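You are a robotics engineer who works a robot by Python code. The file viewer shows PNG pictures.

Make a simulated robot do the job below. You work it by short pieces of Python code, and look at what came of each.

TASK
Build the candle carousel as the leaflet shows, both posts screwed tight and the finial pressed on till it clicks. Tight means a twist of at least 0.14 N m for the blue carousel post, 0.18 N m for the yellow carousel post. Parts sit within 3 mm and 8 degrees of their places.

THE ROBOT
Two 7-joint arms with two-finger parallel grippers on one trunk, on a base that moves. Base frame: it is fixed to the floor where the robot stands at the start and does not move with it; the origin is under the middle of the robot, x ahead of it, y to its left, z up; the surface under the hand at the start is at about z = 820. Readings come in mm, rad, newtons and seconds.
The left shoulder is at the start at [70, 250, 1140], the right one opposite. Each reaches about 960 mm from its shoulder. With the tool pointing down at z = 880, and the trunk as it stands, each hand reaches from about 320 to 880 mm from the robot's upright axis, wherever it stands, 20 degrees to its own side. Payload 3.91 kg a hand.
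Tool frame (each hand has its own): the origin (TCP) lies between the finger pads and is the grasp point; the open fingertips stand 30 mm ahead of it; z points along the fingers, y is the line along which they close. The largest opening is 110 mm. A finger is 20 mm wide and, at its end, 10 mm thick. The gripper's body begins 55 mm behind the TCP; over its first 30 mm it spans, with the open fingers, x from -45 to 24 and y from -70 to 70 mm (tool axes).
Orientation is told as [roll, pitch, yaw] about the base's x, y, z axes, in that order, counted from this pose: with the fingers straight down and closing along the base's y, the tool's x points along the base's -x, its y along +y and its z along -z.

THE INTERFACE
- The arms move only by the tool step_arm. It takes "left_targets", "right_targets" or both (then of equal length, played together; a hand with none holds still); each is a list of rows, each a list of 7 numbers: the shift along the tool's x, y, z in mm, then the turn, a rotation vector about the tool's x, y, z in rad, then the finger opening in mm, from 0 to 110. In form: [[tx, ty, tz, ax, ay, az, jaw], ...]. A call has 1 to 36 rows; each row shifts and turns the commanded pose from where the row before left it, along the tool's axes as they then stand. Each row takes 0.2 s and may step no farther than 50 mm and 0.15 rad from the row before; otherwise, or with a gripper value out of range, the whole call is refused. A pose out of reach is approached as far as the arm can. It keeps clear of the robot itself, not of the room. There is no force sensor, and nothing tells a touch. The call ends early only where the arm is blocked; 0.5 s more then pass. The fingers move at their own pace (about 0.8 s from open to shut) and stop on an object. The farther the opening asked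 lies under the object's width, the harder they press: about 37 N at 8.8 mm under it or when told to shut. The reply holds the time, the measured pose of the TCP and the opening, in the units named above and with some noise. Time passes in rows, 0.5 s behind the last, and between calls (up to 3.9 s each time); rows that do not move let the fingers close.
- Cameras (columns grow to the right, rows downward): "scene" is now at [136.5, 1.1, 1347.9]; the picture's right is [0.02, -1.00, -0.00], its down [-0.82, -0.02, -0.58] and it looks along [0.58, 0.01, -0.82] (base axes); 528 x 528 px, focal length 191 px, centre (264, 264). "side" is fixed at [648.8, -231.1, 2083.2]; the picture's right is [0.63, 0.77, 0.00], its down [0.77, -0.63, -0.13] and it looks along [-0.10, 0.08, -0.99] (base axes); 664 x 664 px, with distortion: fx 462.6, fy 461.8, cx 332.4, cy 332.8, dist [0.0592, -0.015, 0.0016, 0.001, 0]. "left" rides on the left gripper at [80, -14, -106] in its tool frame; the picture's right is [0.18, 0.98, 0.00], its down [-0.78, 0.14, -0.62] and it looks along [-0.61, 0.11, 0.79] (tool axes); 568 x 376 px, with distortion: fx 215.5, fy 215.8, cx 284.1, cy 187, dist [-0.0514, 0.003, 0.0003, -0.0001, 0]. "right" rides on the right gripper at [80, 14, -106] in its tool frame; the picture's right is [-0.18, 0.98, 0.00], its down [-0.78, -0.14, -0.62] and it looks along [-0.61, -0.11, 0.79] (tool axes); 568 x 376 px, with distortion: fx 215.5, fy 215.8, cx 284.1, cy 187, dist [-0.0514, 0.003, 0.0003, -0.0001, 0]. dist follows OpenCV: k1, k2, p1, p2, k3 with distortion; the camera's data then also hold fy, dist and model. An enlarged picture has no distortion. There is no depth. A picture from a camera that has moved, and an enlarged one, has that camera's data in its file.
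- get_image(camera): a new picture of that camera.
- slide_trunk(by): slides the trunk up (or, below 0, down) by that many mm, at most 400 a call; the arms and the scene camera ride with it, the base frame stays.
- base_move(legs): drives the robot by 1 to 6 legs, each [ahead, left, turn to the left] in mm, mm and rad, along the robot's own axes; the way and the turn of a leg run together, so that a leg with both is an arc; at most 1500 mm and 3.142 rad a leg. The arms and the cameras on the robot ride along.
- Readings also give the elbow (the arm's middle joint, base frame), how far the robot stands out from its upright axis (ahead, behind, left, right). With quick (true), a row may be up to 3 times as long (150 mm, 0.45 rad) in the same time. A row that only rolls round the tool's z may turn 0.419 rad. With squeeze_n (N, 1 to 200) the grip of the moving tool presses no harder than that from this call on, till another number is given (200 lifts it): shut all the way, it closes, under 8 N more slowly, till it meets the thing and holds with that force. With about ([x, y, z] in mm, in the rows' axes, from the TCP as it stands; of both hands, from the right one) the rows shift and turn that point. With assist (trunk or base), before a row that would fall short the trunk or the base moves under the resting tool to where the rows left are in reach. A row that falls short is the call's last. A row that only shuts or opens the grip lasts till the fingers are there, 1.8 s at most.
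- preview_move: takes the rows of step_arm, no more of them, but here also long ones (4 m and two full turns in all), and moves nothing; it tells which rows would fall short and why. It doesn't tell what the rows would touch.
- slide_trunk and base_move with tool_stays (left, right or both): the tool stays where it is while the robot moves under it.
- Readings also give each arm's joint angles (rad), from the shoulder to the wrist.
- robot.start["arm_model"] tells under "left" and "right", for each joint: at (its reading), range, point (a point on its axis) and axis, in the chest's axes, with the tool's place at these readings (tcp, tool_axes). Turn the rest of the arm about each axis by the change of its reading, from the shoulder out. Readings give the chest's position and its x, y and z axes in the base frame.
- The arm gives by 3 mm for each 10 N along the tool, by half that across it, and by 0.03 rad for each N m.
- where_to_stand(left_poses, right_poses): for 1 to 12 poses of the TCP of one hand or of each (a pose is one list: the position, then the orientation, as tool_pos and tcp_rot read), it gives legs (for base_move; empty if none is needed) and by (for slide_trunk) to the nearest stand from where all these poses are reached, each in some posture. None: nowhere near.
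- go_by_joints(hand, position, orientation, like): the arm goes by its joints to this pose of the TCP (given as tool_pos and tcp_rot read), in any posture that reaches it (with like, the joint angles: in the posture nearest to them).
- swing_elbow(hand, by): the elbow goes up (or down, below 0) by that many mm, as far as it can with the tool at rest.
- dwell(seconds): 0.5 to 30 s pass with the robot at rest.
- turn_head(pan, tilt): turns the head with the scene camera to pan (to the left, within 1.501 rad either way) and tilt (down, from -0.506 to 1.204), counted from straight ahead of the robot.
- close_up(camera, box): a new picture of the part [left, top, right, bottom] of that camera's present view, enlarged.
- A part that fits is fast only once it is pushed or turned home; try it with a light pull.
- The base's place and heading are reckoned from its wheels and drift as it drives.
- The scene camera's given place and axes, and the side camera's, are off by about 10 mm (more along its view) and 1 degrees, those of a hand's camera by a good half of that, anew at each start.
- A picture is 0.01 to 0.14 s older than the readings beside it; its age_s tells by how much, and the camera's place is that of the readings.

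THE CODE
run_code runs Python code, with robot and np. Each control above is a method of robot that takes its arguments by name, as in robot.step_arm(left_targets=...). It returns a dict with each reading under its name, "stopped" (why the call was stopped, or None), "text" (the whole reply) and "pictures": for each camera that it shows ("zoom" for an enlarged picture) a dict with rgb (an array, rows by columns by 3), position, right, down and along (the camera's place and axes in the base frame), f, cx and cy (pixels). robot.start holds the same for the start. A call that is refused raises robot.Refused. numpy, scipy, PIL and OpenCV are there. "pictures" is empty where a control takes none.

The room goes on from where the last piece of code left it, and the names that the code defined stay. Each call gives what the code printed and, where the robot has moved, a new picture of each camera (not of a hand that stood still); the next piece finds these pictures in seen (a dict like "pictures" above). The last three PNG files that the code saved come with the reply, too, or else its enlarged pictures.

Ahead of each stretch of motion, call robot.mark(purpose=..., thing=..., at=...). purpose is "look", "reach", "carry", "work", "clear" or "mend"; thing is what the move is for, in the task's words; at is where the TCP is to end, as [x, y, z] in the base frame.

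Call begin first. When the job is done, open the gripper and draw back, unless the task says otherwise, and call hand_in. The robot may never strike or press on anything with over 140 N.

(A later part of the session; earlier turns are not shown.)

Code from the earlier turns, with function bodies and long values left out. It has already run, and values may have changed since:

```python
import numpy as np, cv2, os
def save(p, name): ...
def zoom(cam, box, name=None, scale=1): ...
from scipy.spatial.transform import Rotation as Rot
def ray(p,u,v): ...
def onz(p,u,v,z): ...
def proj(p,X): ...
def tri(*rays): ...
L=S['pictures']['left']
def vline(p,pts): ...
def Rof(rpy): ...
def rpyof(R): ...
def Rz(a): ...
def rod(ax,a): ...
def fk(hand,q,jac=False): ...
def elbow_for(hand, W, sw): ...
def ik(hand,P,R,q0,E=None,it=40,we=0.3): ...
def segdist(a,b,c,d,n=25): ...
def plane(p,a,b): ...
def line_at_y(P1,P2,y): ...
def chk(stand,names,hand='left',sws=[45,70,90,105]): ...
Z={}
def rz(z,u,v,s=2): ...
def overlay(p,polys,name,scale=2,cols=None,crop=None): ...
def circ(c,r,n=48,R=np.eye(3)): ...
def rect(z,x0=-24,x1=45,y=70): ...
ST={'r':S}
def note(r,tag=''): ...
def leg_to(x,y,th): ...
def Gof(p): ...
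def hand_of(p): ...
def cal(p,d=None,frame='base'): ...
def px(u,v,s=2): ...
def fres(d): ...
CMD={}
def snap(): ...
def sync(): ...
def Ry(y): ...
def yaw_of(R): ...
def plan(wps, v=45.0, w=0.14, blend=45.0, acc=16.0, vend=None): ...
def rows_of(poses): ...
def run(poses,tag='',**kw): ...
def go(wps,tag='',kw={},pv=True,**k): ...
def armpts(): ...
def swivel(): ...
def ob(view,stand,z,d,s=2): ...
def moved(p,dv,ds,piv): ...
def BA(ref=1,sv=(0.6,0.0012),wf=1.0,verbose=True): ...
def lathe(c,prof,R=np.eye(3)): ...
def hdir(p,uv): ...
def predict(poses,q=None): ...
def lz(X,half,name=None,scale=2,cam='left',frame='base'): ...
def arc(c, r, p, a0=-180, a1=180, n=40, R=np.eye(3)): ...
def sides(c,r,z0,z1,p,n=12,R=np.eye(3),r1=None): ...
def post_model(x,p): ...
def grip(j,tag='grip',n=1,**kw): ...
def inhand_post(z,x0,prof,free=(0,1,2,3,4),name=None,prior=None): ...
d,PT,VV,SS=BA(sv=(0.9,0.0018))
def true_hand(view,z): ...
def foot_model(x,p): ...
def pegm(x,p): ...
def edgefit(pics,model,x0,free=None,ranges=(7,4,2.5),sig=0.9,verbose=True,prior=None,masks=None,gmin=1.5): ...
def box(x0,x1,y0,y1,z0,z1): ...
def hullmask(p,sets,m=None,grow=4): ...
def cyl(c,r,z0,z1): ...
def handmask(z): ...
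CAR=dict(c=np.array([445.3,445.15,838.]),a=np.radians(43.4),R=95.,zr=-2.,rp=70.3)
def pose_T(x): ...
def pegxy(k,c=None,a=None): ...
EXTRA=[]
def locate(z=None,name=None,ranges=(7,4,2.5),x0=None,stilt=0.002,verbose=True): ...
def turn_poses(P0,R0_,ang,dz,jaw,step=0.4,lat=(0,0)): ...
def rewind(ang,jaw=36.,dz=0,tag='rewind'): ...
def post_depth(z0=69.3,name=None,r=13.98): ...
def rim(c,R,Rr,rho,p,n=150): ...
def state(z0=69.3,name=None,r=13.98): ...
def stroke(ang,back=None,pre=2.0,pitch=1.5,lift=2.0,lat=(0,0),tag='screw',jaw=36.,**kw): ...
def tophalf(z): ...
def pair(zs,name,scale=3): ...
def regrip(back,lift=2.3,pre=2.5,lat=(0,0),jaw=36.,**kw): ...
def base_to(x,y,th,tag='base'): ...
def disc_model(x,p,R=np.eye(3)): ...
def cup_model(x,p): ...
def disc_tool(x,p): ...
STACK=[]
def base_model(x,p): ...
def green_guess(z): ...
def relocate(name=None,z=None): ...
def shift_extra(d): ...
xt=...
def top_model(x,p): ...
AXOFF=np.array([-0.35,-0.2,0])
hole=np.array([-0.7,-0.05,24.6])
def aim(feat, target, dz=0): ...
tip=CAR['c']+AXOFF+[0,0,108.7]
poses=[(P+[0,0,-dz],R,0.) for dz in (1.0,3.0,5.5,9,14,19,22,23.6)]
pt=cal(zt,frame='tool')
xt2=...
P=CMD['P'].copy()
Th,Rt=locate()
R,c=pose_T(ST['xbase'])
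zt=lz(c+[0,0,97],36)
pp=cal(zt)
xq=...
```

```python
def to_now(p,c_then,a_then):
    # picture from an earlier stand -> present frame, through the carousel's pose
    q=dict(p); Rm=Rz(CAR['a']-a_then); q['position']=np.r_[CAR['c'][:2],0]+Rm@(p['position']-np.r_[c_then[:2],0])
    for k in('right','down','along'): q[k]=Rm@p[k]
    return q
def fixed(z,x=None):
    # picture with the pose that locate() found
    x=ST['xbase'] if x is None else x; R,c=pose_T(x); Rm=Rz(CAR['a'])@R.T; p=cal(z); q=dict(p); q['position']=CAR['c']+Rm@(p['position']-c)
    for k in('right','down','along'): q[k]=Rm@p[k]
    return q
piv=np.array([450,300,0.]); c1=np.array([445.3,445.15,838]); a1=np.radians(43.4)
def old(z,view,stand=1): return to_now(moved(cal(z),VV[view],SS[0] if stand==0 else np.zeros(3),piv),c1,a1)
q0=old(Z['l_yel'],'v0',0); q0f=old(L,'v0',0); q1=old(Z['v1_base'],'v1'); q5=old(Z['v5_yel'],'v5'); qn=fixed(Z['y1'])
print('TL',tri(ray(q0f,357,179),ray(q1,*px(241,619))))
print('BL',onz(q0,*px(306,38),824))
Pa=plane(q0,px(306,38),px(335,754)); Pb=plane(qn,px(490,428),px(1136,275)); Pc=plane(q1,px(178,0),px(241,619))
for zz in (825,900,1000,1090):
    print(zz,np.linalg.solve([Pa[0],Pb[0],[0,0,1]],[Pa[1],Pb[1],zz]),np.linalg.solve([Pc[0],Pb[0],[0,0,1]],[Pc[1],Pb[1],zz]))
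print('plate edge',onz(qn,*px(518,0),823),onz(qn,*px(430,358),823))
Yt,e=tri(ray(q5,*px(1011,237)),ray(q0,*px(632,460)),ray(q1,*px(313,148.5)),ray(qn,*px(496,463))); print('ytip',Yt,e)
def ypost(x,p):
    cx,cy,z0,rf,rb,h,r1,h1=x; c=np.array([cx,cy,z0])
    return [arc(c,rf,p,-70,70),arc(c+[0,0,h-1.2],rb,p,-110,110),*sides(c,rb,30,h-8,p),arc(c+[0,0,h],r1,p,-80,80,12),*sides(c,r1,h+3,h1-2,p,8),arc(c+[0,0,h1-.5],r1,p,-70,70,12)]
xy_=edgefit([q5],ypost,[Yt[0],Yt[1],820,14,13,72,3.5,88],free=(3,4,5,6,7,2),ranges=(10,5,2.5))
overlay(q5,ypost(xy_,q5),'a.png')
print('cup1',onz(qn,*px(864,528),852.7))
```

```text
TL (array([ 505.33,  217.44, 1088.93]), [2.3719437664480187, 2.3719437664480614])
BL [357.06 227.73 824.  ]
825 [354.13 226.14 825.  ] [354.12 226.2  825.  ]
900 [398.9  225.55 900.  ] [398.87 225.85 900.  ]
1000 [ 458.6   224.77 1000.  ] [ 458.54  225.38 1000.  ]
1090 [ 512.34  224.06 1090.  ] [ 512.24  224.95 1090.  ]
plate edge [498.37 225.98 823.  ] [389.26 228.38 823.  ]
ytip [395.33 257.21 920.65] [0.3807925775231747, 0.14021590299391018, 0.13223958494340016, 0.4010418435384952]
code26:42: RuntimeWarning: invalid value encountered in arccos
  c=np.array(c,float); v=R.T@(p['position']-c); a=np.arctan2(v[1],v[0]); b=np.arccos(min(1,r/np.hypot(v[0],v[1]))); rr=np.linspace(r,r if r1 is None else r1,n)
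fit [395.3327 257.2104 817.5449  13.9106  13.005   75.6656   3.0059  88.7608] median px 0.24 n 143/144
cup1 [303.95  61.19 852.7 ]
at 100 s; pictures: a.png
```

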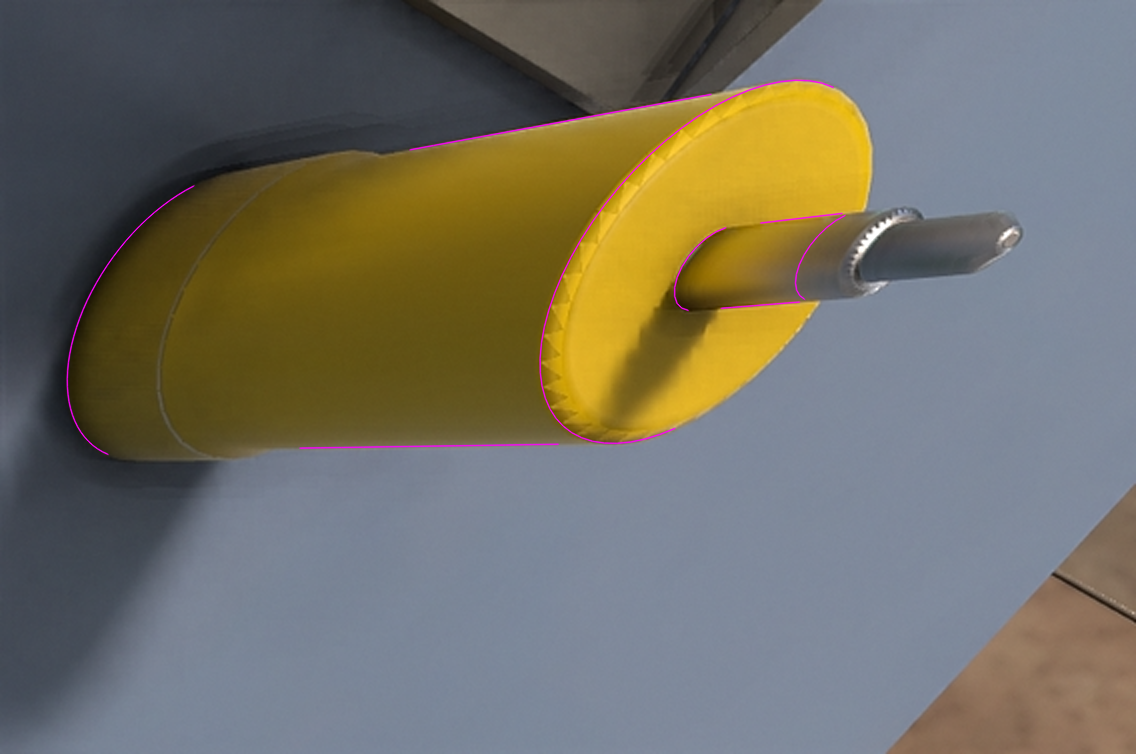

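```python
zs=zoom('side',[460,95,570,205]); zc2=lz([435,420,1110],60,cam='scene')
def edges(b):
    idx=[(0,1),(2,3),(4,5),(6,7),(0,2),(1,3),(4,6),(5,7),(0,4),(1,5),(2,6),(3,7)]; return [b[list(i)] for i in idx]
def toolpts(b): return ST['Th']+b@ST['Rt'].T
tip=toolpts(np.array([[10,30.1,30],[-10,30.1,30],[10,-30.1,30],[-10,-30.1,30.]]))
polys=edges(toolpts(box(-20,20,-60,60,-100,-55)))+edges(toolpts(box(-45,-20,-18,18,-105,-70)))+edges(toolpts(box(-10,10,30,40,-55,30)))+edges(toolpts(box(-10,10,-40,-30,-55,30)))
overlay(zs,polys,'a.png',1.6); overlay(zc2,polys,'b.png',2)
```

```text
at 100 s; pictures: a.png, b.png
```

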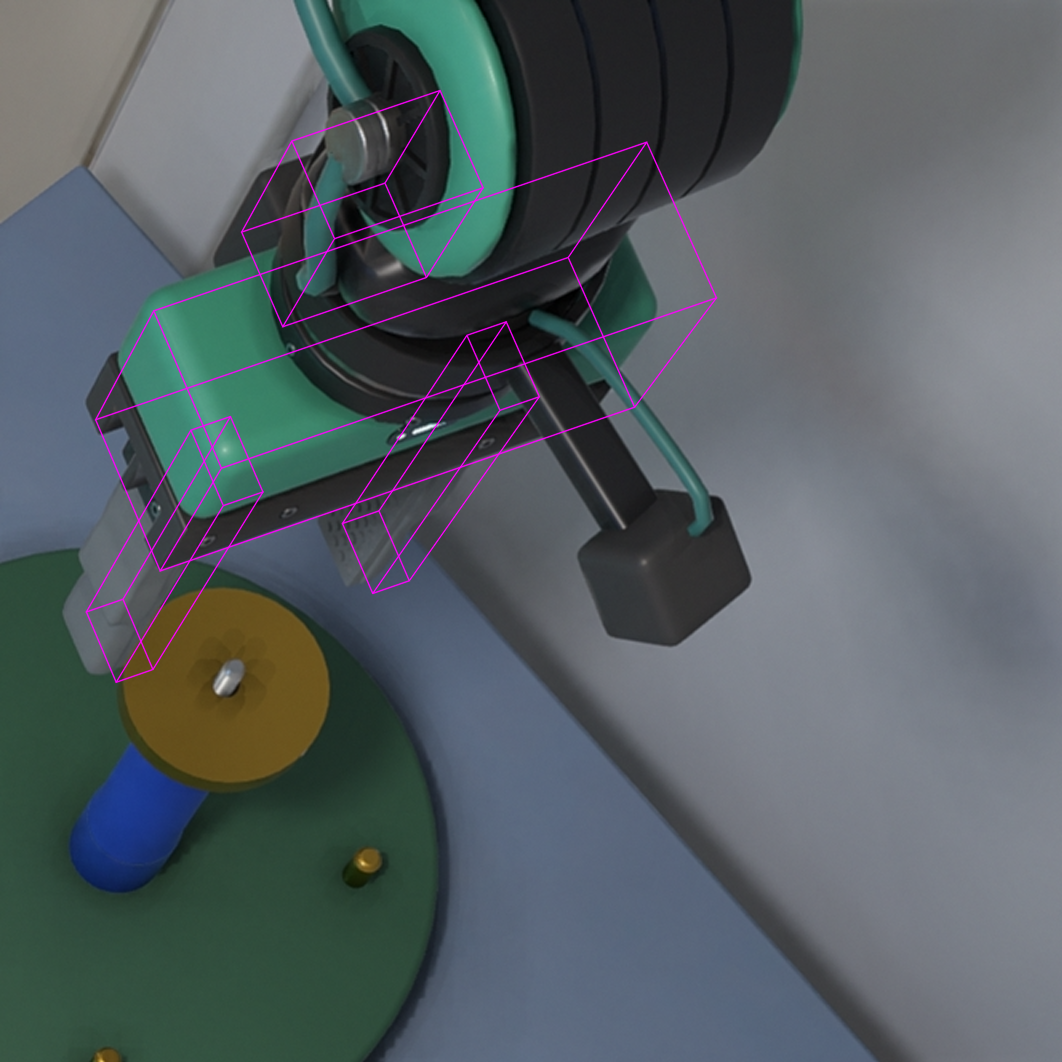

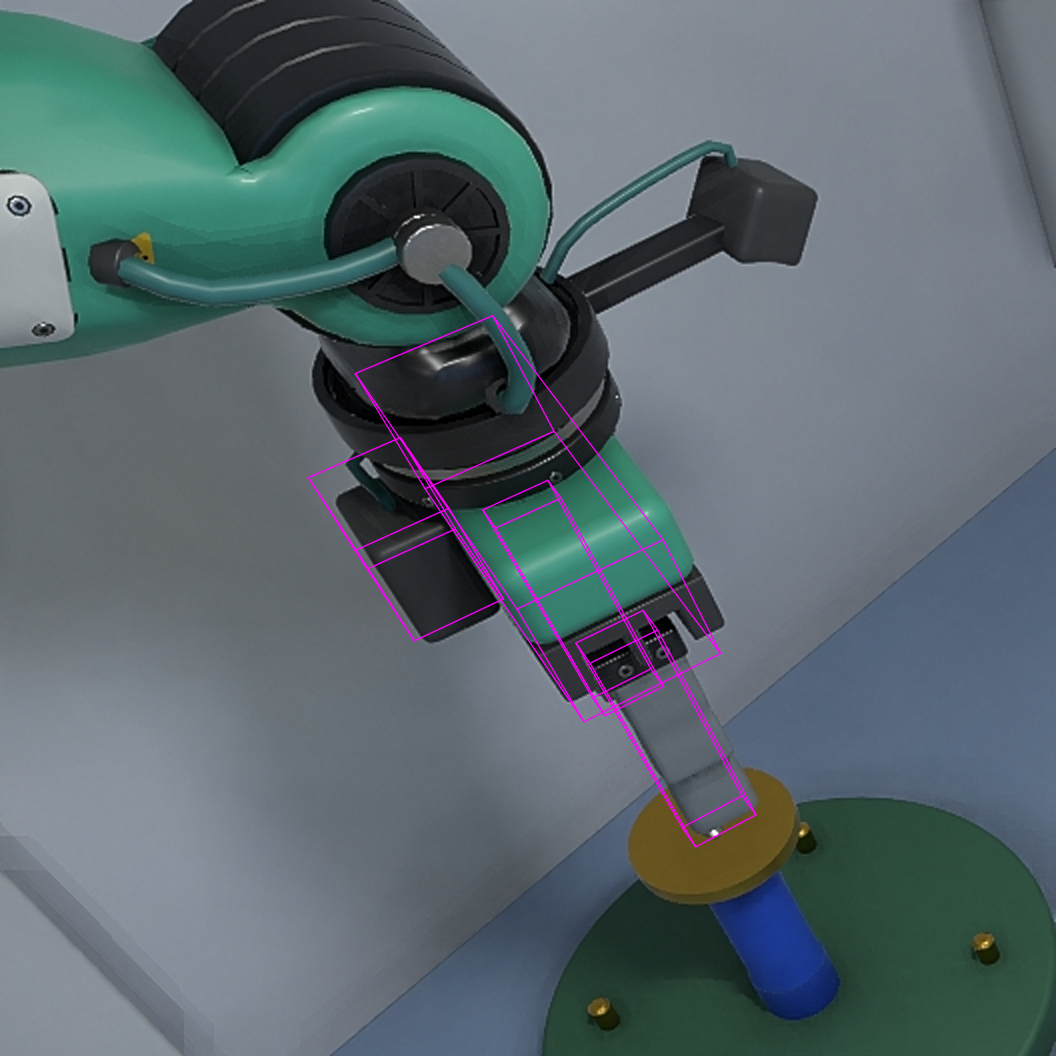

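```python
LT=(np.array([505,-200,1091.]),np.array([508,224,1091.]))
robot.mark(purpose="reach", thing="yellow carousel post", at=[395,257,888])
yw=np.radians(275)
wps=[([405,320,1030],np.radians(225),50),([395,256.5,1000],np.radians(272),46),([395,256,962],yw,44)]
predict(plan(wps))
r=go(wps,'hover yellow')
Z['y2']=lz([395,257,875],50,'a.png')
```

```text
predict: end q [ 0.83  1.41 -1.45  2.24 -2.07  1.18  2.49] err 0.0 elbow [ 153.39  493.44 1302.33] leaflet clearance end 132 min 132 q7 range -0.0 2.49
[hover yellow] t=104.7 pos [393.5 253.6 963.7] rot [-0.004 -0.002 -1.48 ] jaw 44.0 elbow [ 152.9  491.3 1305.7] q [ 0.83  1.42 -1.46  2.25 -2.07  1.18  2.5 ] chest z 1357.2 stopped: None
   hand [392.53 254.14 963.38] rpy [-0.0044 -0.0018 -1.4815] err [-2.47 -1.86  1.38] rot err [-0.0022  0.0042  0.0021]
at 105 s; pictures: scene, left, side, a.png
```

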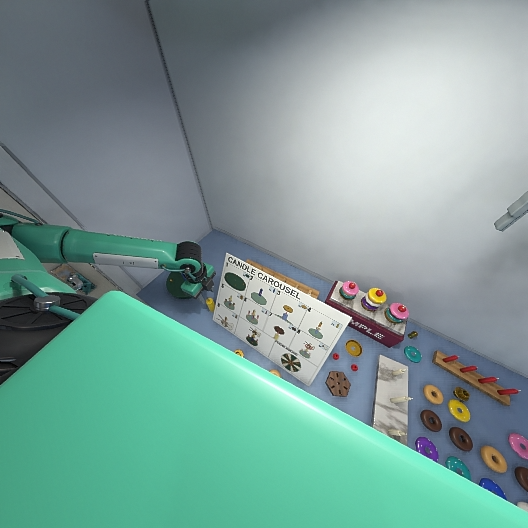

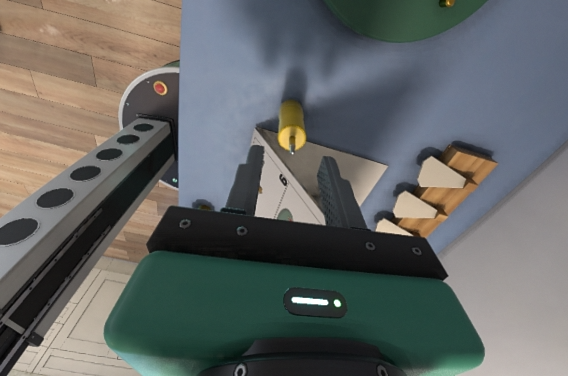

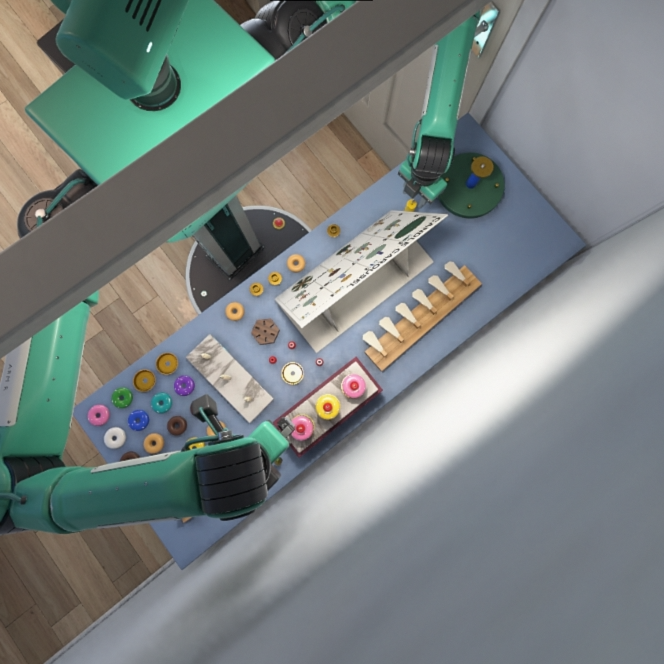

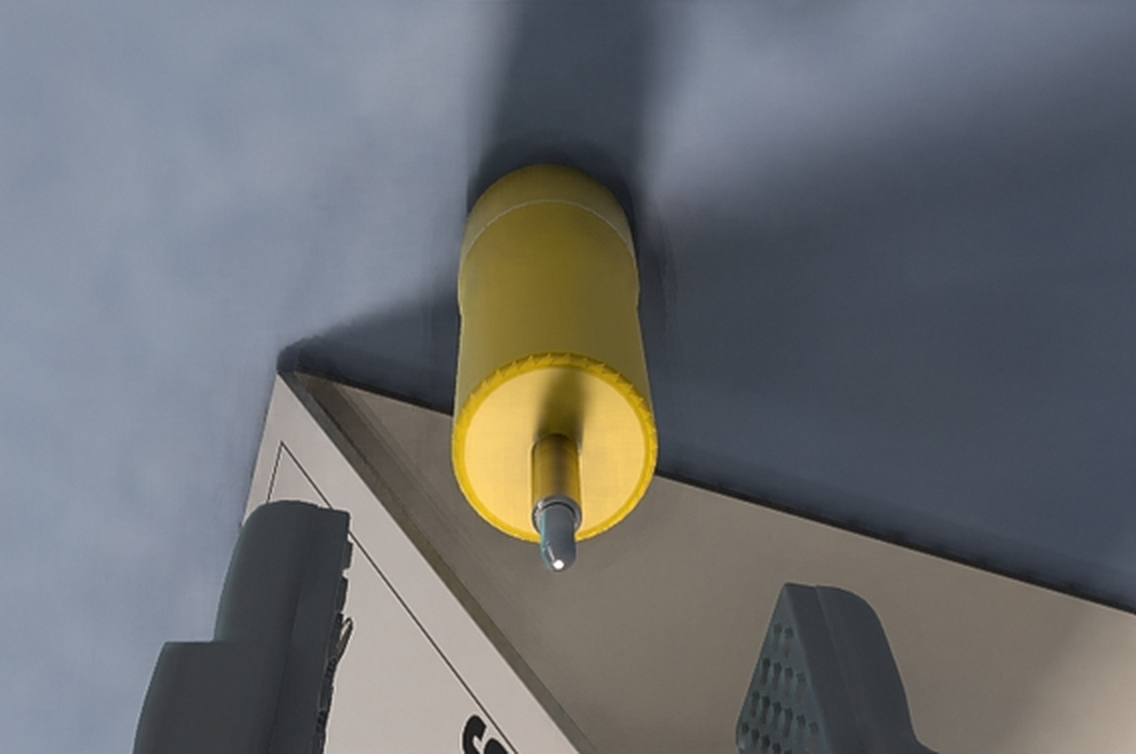

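```python
py=cal(Z['y2'])
def ypost(x,p):
    cx,cy,z0,rf,rb,h,r1,ht=x; c=np.array([cx,cy,z0])
    return [arc(c,rf,p,-70,70),arc(c+[0,0,h-1.2],rb,p,-110,110),*sides(c,rb,30,h-8,p),arc(c+[0,0,h],r1,p,-80,80,12),*sides(c,r1,h+3,h+14,p,8)]
c=onz(py,*px(557,565),921.5); print(c)
xy2=edgefit([py],ypost,[c[0],c[1],820,13.93,13.02,74,3.0,0],free=(0,1,2,5),ranges=(8,4,2.5),prior=lambda x:[0.3*(x[2]-820.5)])
print('tip height',[ (h,onz(py,*px(557,565),xy2[2]+h)[:2]-xy2[:2]) for h in (100,102,104)])
overlay(py,ypost(xy2,py),'a.png'); print('post minus hand',xy2[:3]-ST['P'])
print('leaflet corner',onz(py,*px(278,373),824)-xy2[:3], 'plate edge',onz(py,*px(1136,611),823)-xy2[:3])
```

```text
[392.8  255.17 921.5 ]
fit [392.7606 255.6695 818.6661  13.93    13.02    77.0244   3.       0.    ] median px 0.26 n 132/132
tip height [(100, array([ 0.54, -2.  ])), (102, array([ 0.19, -0.94])), (104, array([-0.17,  0.12]))]
post minus hand [   0.23    1.53 -144.72]
leaflet corner [-38.55 -29.71   5.33] plate edge [123.92 -33.24   4.33]
at 105 s; pictures: a.png
```

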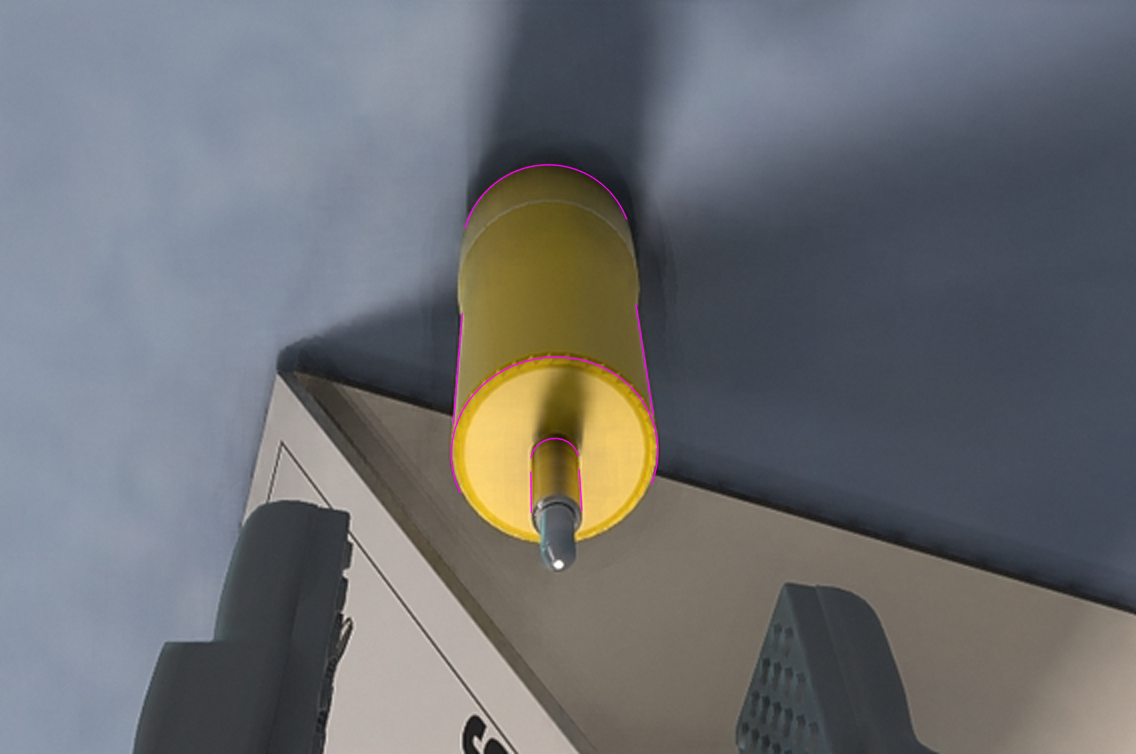

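```python
P=CMD['P']+[0.2,1.4,-77]
r=go([(P+[0,0,40],None,40),(P,None,38)],'at yellow',v=30,acc=12,vend=3)
xf=post_depth(67.7,'a.png')
if abs(xf[0])<2.5 and abs(xf[1])<2.5:
    r=grip(0,'grip yellow',squeeze_n=25)
    HELD=[cyl([0,0],14,-9,69)]
    xf=post_depth(67.7,'b.png')
    zf=lz([0,0,67.7],25,frame='tool'); pt=cal(zf,frame='tool')
    xf3=edgefit([pt],foot_model,[xf[0],xf[1],67.7,13.98],free=(0,1,2),ranges=(3,2))
```

```text
[at yellow] t=107.0 pos [393.7 256.1 886.8] rot [-0.008 -0.002 -1.482] jaw 38.6 elbow [ 171.1  485.4 1269.6] q [ 0.72  1.32 -1.5   2.11 -2.19  1.06  2.51] chest z 1357.2 stopped: None
   hand [393.29 257.45 886.13] rpy [-0.0063 -0.0014 -1.482 ] err [-1.91  0.05  1.13] rot err [-0.002   0.0061  0.0015]
fit [-0.82    0.6115 67.7    13.98  ] median px 0.24 n 64/64
[grip yellow] t=108.2 pos [393.7 255.9 886.3] rot [-0.004 -0.001 -1.481] jaw 25.7 elbow [ 171.1  485.4 1269.6] q [ 0.72  1.32 -1.5   2.11 -2.19  1.06  2.51] chest z 1357.2 stopped: None
   hand [393.33 257.26 885.62] rpy [-0.0057 -0.0013 -1.4823] err [-1.87 -0.14  0.62] rot err [-0.0018  0.0055  0.0013]
fit [-0.9606  0.1811 67.7    13.98  ] median px 0.25 n 64/64
fit [-0.3542  0.0308 66.0935 13.98  ] median px 0.18 n 64/64
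at 108 s; pictures: scene, left, side, a.png, b.png
```

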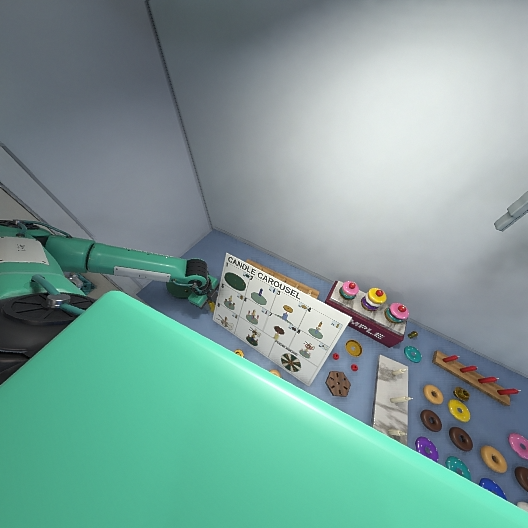

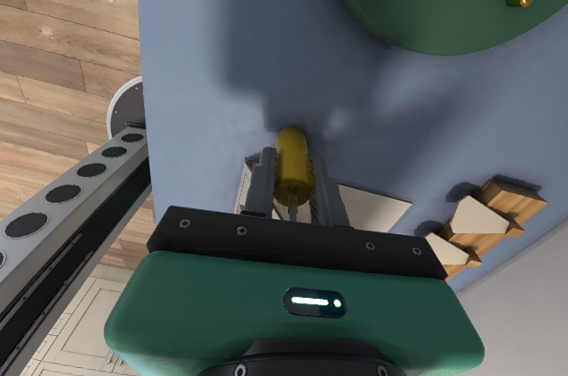

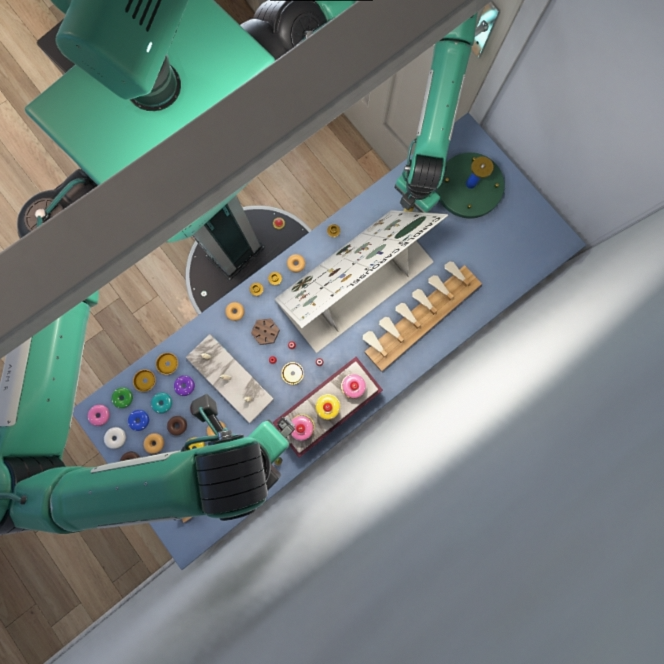

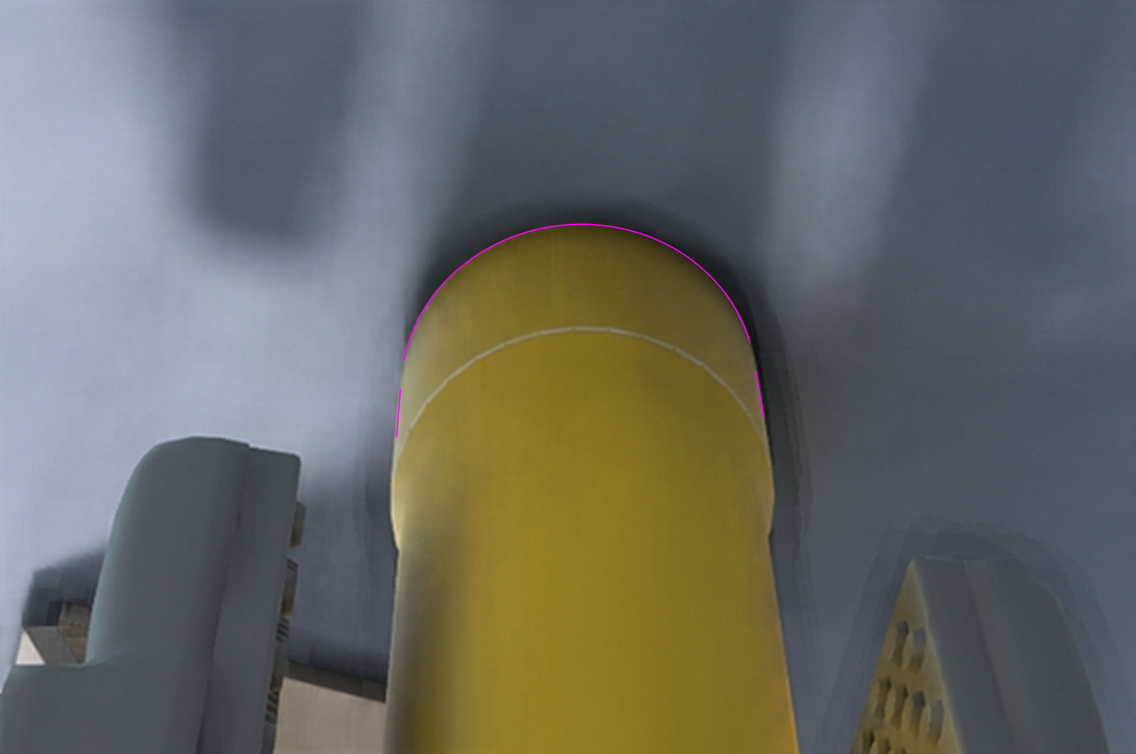

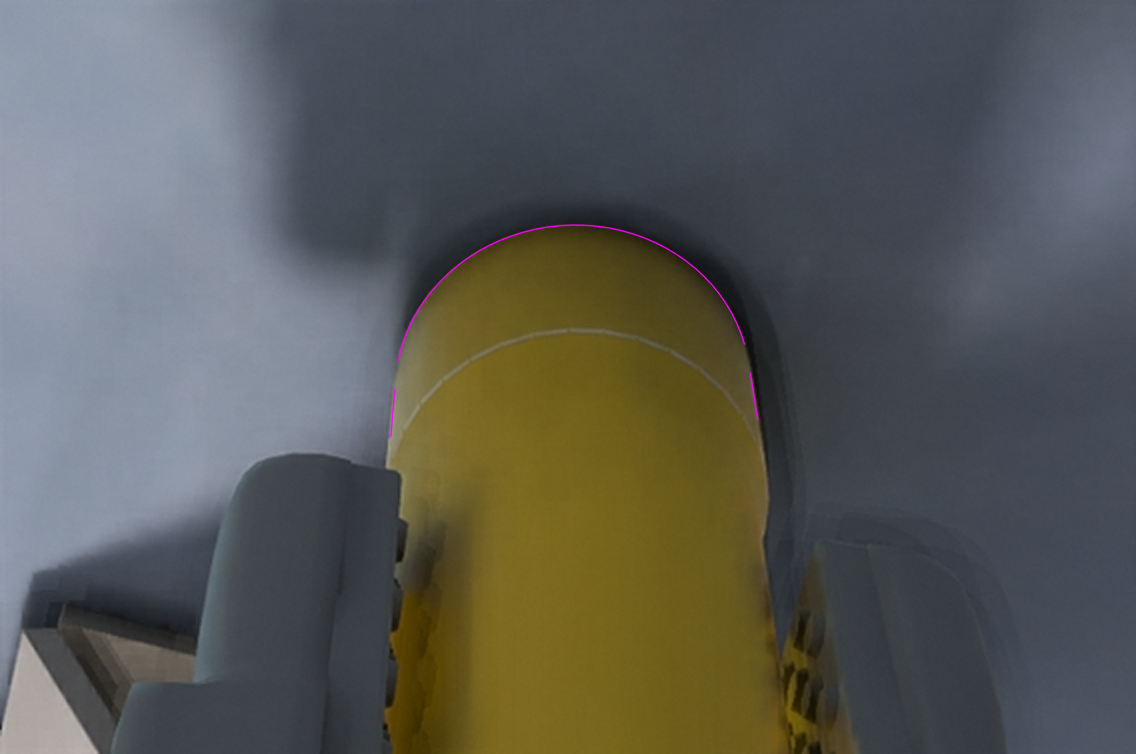

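```python
robot.mark(purpose="carry", thing="yellow carousel post", at=[447,447,1006])
FT=np.array([-0.45,0.03,66.3])
wps=[(CMD['P']+[-2,6,70],None,None),([412,340,1055],5.2,None),([446.4,445.4,1050],5.72,None),([446.4,445.4,1022],5.75,None)]
predict(plan(wps))
r=go(wps,'carry yellow',vend=4,blend=30)
STACK[:]=[]
Th,Rt=locate(name='a.png')
zf=lz([0,0,66],25,frame='tool'); pt=cal(zf,frame='tool')
xf3=edgefit([pt],foot_model,[*FT,13.98],free=(0,1,2),ranges=(3,2)); overlay(pt,foot_model(xf3,pt),'b.png')
print('foot minus axis',Th+Rt@FT-CAR['c'],Th+Rt@xf3[:3]-CAR['c'])
```

```text
predict: end q [ 0.93  1.58 -1.32  1.86 -1.69  1.19  2.82] err 0.0 elbow [ 106.83  498.6  1350.51] leaflet clearance end 260 min 119 q7 range 2.48 2.82
[carry yellow] t=111.2 pos [ 444.6  445.2 1023.3] rot [-0.005  0.002 -0.535] jaw 25.7 elbow [ 104.2  497.1 1353. ] q [ 0.86  1.59 -1.26  1.87 -1.68  1.19  2.82] chest z 1357.2 stopped: None
   hand [ 443.31  443.7  1022.05] rpy [-0.0045  0.0011 -0.5351] err [-3.09 -1.7   0.05] rot err [-0.0033  0.0033 -0.0019]
fit [443.2365 442.9971 839.1248  -0.0013   0.0009   0.751   95.07     2.6   ] median px 0.24 n 214/282
  true hand [ 446.77  447.76 1020.92] rpy [-0.0029  0.001  -0.5313]  minus cmd [ 0.37  2.36 -1.08] tilt [-0.002   0.0024  0.0019]
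fit [-0.2885 -0.0389 66.1098 13.98  ] median px 0.03 n 64/64
foot minus axis [  0.16   0.14 116.62] [ -0.01   0.16 116.81]
at 111 s; pictures: scene, left, side, a.png, b.png
```

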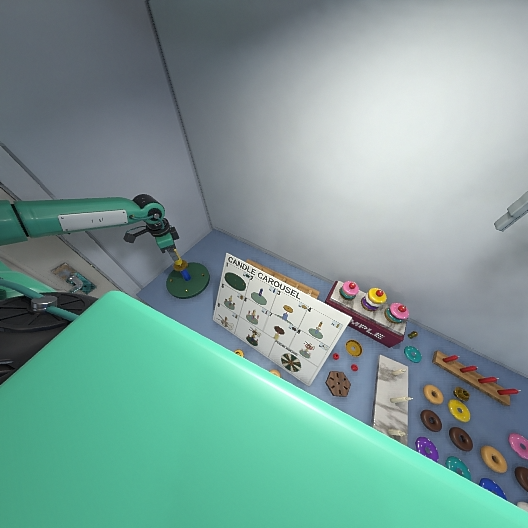

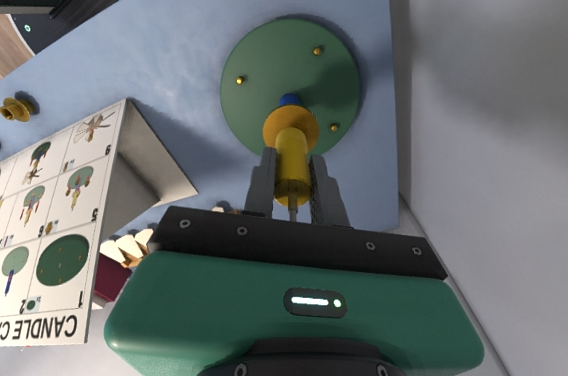

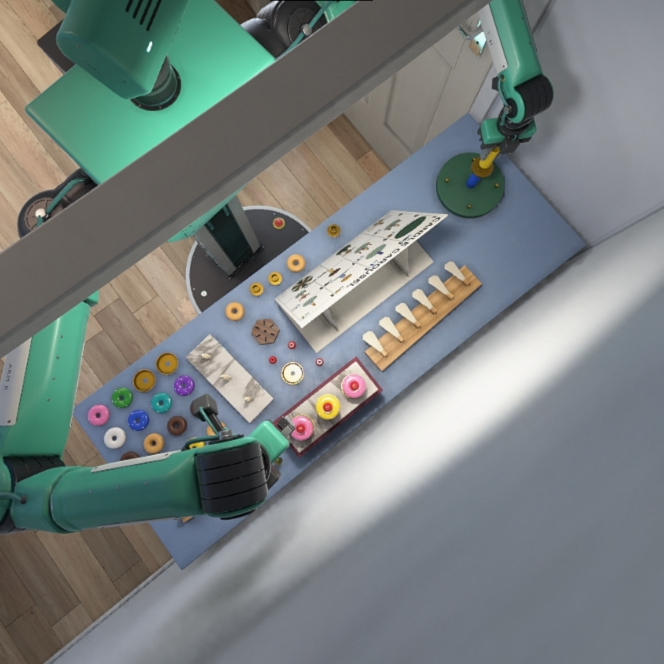

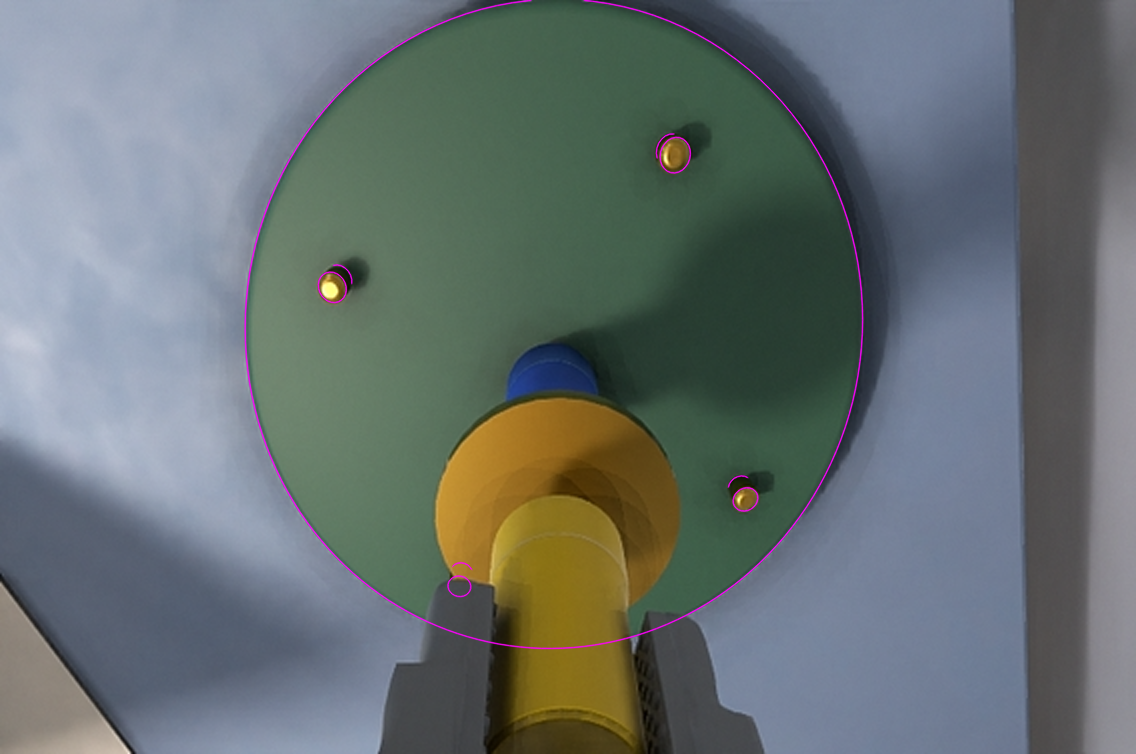

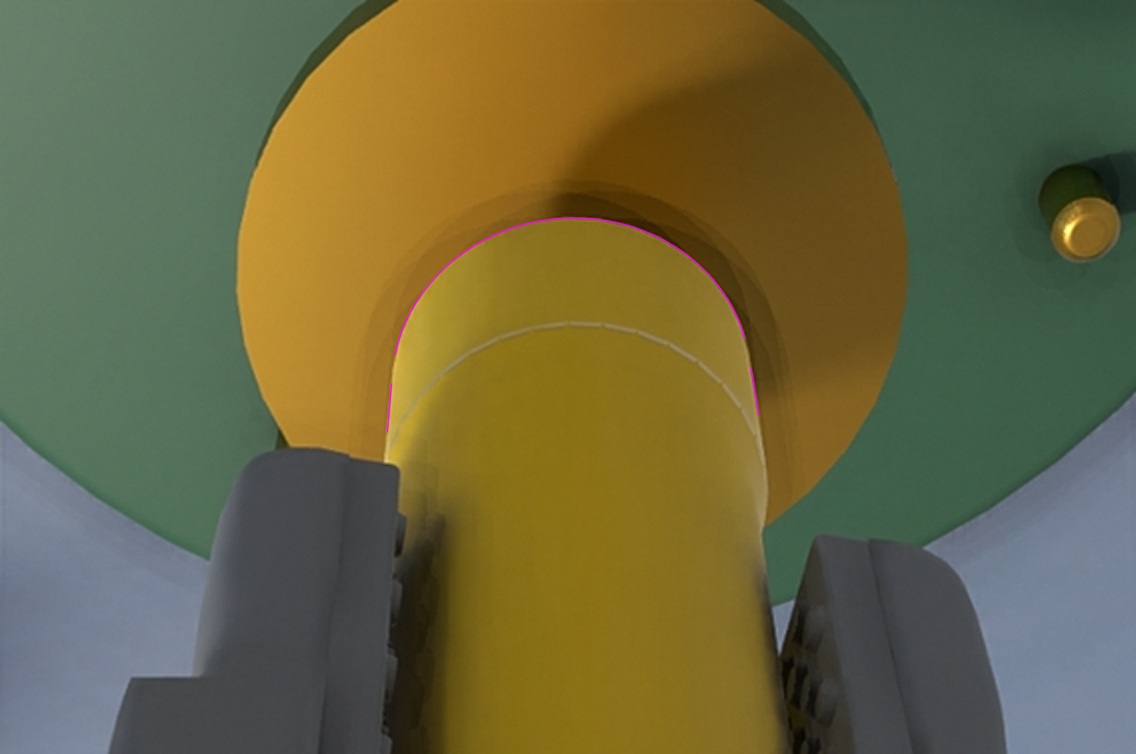

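```python
P=CMD['P']+[-0.1,-0.2,0]; R=CMD['R']
r=run([(P+[0,0,-dz],R,0.) for dz in (2,5,8,11,13.5,15.5)],'onto stud')
def state2(z0,name=None):
    z=lz(np.r_[CAR['c'][:2],850],118); Th,Rt=locate(z,name=name,verbose=False)
    xf=post_depth(z0)
    c=Rt.T@(np.r_[CAR['c'][:2],Th[2]-z0]-Th); rv=Rot.from_matrix(Rt@CMD['R'].T).as_rotvec()
    print('  hand',Th,'minus cmd',Th-CMD['P'],'yaw-cmd %.4f'%rv[2],'tilt',np.array2string(rv[:2],precision=4),'base angle %.2f'%np.degrees(ST['xbase'][5]))
    print('  axis in tool',c[:2],'foot apparent',xf[:2],'foot over base: by grip %.2f, by axis %.2f'%(Th[2]-z0-838,Th[2]-838-(z0+(xf[0]-c[0])*(z0+116.7)/(87.1-xf[0]))))
state2(66.15,'a.png')
```

```text
[onto stud] t=112.7 pos [ 445.5  444.6 1007.7] rot [-0.003  0.004 -0.535] jaw 25.7 elbow [ 107.2  498.5 1351.7] q [ 0.84  1.57 -1.27  1.85 -1.7   1.16  2.82] chest z 1357.3 stopped: None
   hand [ 444.15  443.66 1008.19] rpy [-0.0036  0.0032 -0.5355] err [-2.15 -1.54  1.69] rot err [-0.0014  0.0046 -0.0023]
fit [-0.3584 -0.0507 66.15   13.98  ] median px 0.23 n 64/64
  hand [ 446.48  447.41 1007.65] minus cmd [0.18 2.21 1.15] yaw-cmd -0.0014 tilt [0.0004 0.004 ] base angle 43.19
  axis in tool [-0.62  0.2 ] foot apparent [-0.36 -0.05] foot over base: by grip 103.50, by axis 102.94
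at 113 s; pictures: scene, left, side, a.png
```

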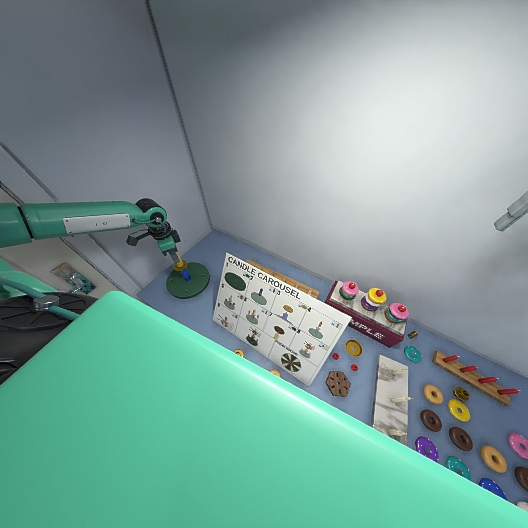

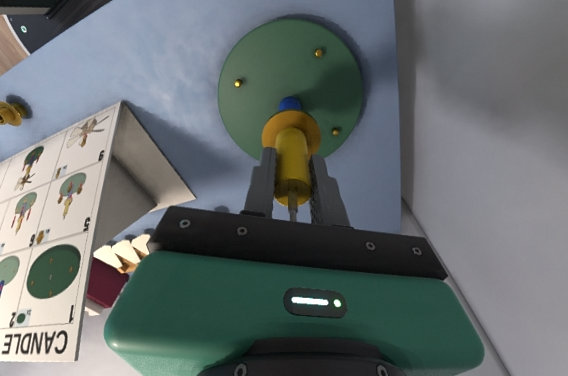

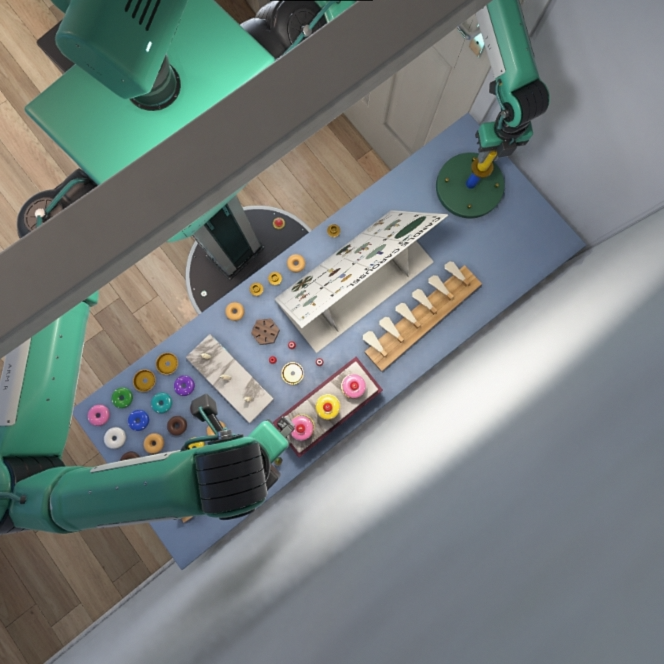

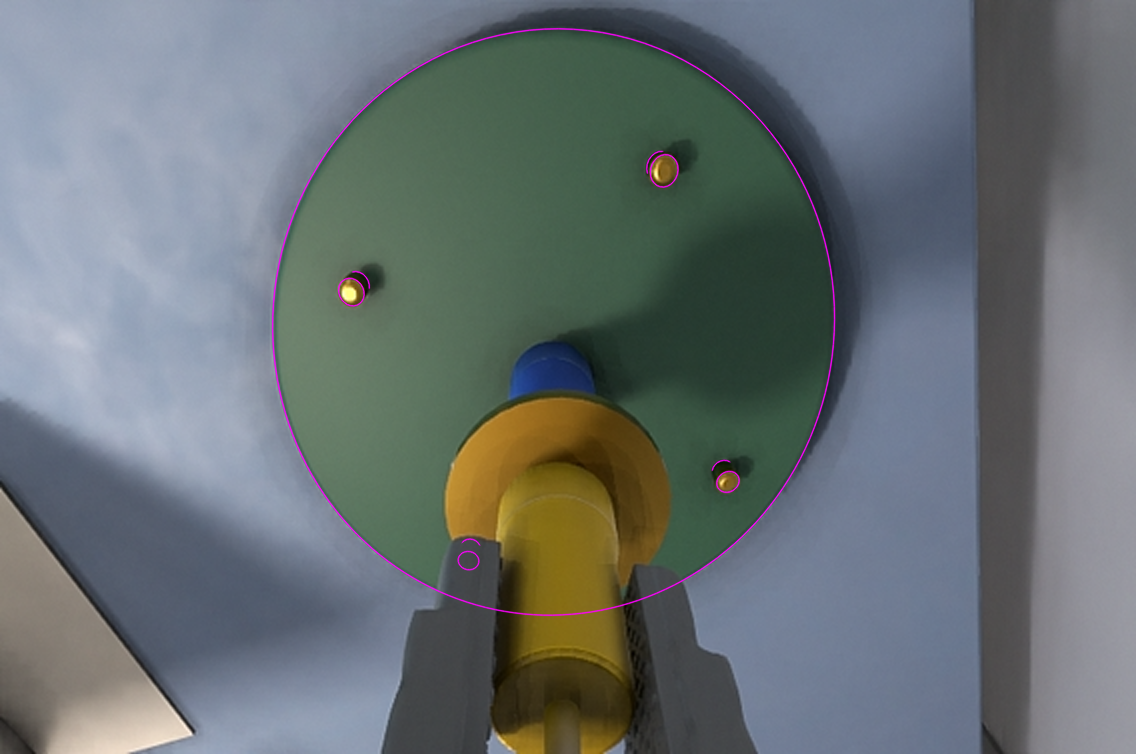

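```python
robot.mark(purpose="work", thing="yellow carousel post", at=[447,447,1002])
r=run(turn_poses(CMD['P'],CMD['R'],5.65,-1.3,0.,step=0.38),'yscrew 1',squeeze_n=20)
state2(66.15,'a.png')
```

```text
[yscrew 1] t=116.1 pos [ 445.3  443.8 1007.7] rot [-0.001  0.003  0.099] jaw 25.7 elbow [ 107.2  498.5 1351.7] q [ 0.68  1.57 -1.11  1.85 -1.7   1.16 -2.83] chest z 1357.3 stopped: None
   hand [ 444.27  444.67 1007.1 ] rpy [0.0013 0.0027 0.0968] err [-2.03 -0.53  1.9 ] rot err [ 0.001   0.0028 -0.0032]
fit [-0.3724 -0.2142 66.15   13.98  ] median px 0.23 n 64/64
  hand [ 446.41  447.41 1006.74] minus cmd [0.11 2.21 1.54] yaw-cmd -0.0010 tilt [0.0006 0.0034] base angle 43.12
  axis in tool [-0.66 -0.23] foot apparent [-0.37 -0.21] foot over base: by grip 102.59, by axis 102.00
at 116 s; pictures: scene, left, side, a.png
```

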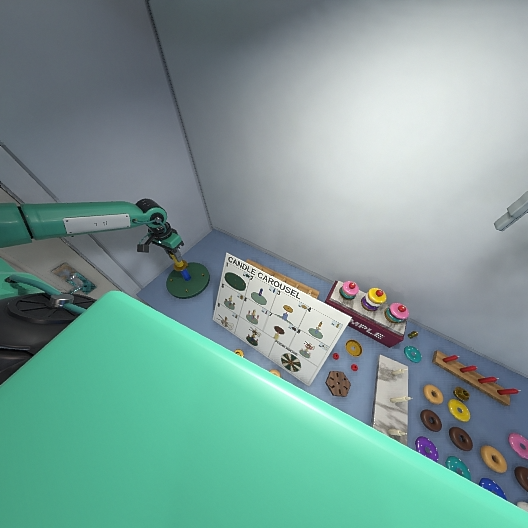

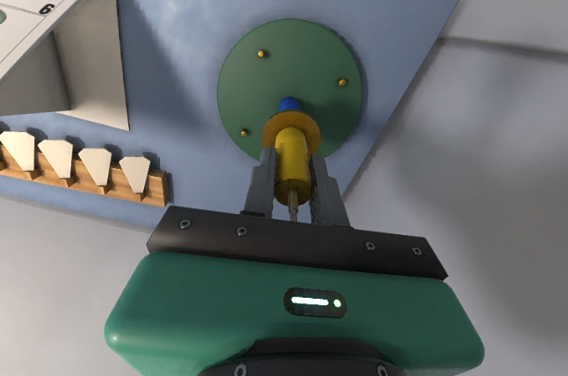

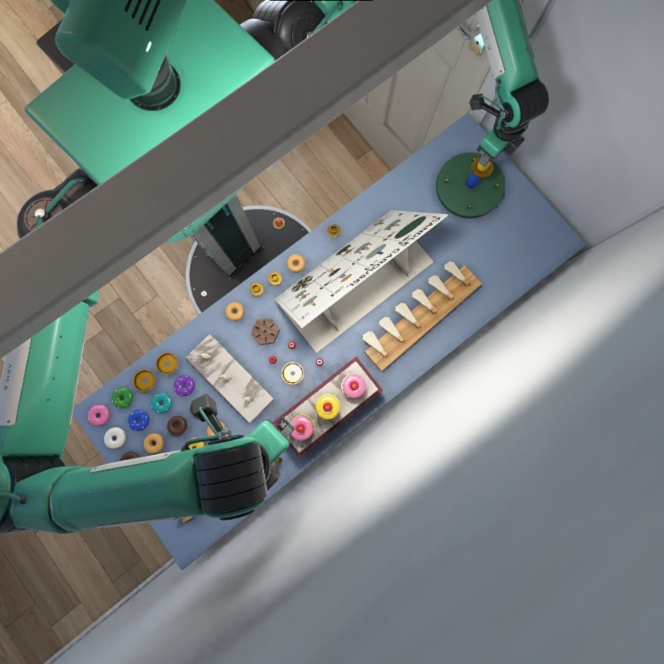

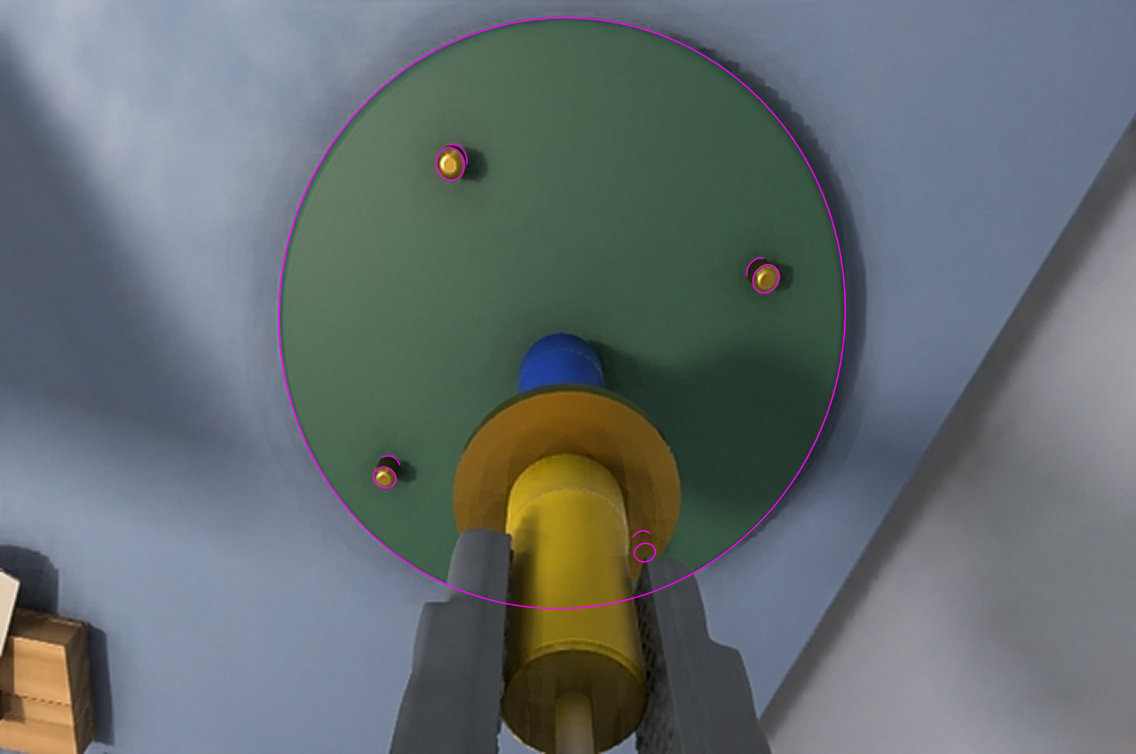

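```python
for i in range(2):
    r=stroke(5.7,back=5.7,lift=2.4,pre=2.3,pitch=1.25,tag='yscrew %d'%(i+2))
    state2(66.15,'a.png')
    if r['stopped'] or abs(ST['Th'][2]-CMD['P'][2])>4: break
```

```text
[yscrew 2] t=124.0 pos [ 445.7  443.8 1006.6] rot [0.001 0.    0.105] jaw 25.5 elbow [ 109.9  498.6 1351.9] q [ 0.47  1.57 -0.9   1.85 -1.7   1.16 -2.82] chest z 1357.3 stopped: None
   hand [ 444.8   442.75 1007.6 ] rpy [-0.0009 -0.0014  0.1028] err [-1.5  -2.45  3.43] rot err [-0.0008 -0.0015  0.0028]
fit [ 0.9421 -0.281  66.15   13.98  ] median px 0.23 n 64/64
  hand [ 446.99  446.82 1002.5 ] minus cmd [ 0.69  1.62 -1.66] yaw-cmd 0.0144 tilt [-0.0016 -0.0056] base angle 42.58
  axis in tool [0.44 0.63] foot apparent [ 0.94 -0.28] foot over base: by grip 98.35, by axis 97.28
[yscrew 3] t=131.7 pos [ 445.4  444.5 1007. ] rot [0.003 0.    0.106] jaw 25.7 elbow [ 109.9  498.6 1351.9] q [ 0.34  1.57 -0.77  1.85 -1.7   1.15 -2.82] chest z 1357.3 stopped: None
   hand [ 443.4   444.91 1006.04] rpy [0.001  0.001  0.1039] err [-2.9  -0.29  2.9 ] rot err [0.0009 0.0011 0.0039]
fit [ 0.4148 -0.2485 66.15   13.98  ] median px 0.25 n 64/64
  hand [ 446.94  447.46 1005.11] minus cmd [0.64 2.26 1.98] yaw-cmd 0.0061 tilt [0.0015 0.0017] base angle 43.12
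  axis in tool [-0.   -0.27] foot apparent [ 0.41 -0.25] foot over base: by grip 100.96, by axis 100.08
at 132 s; pictures: scene, side, a.png
```

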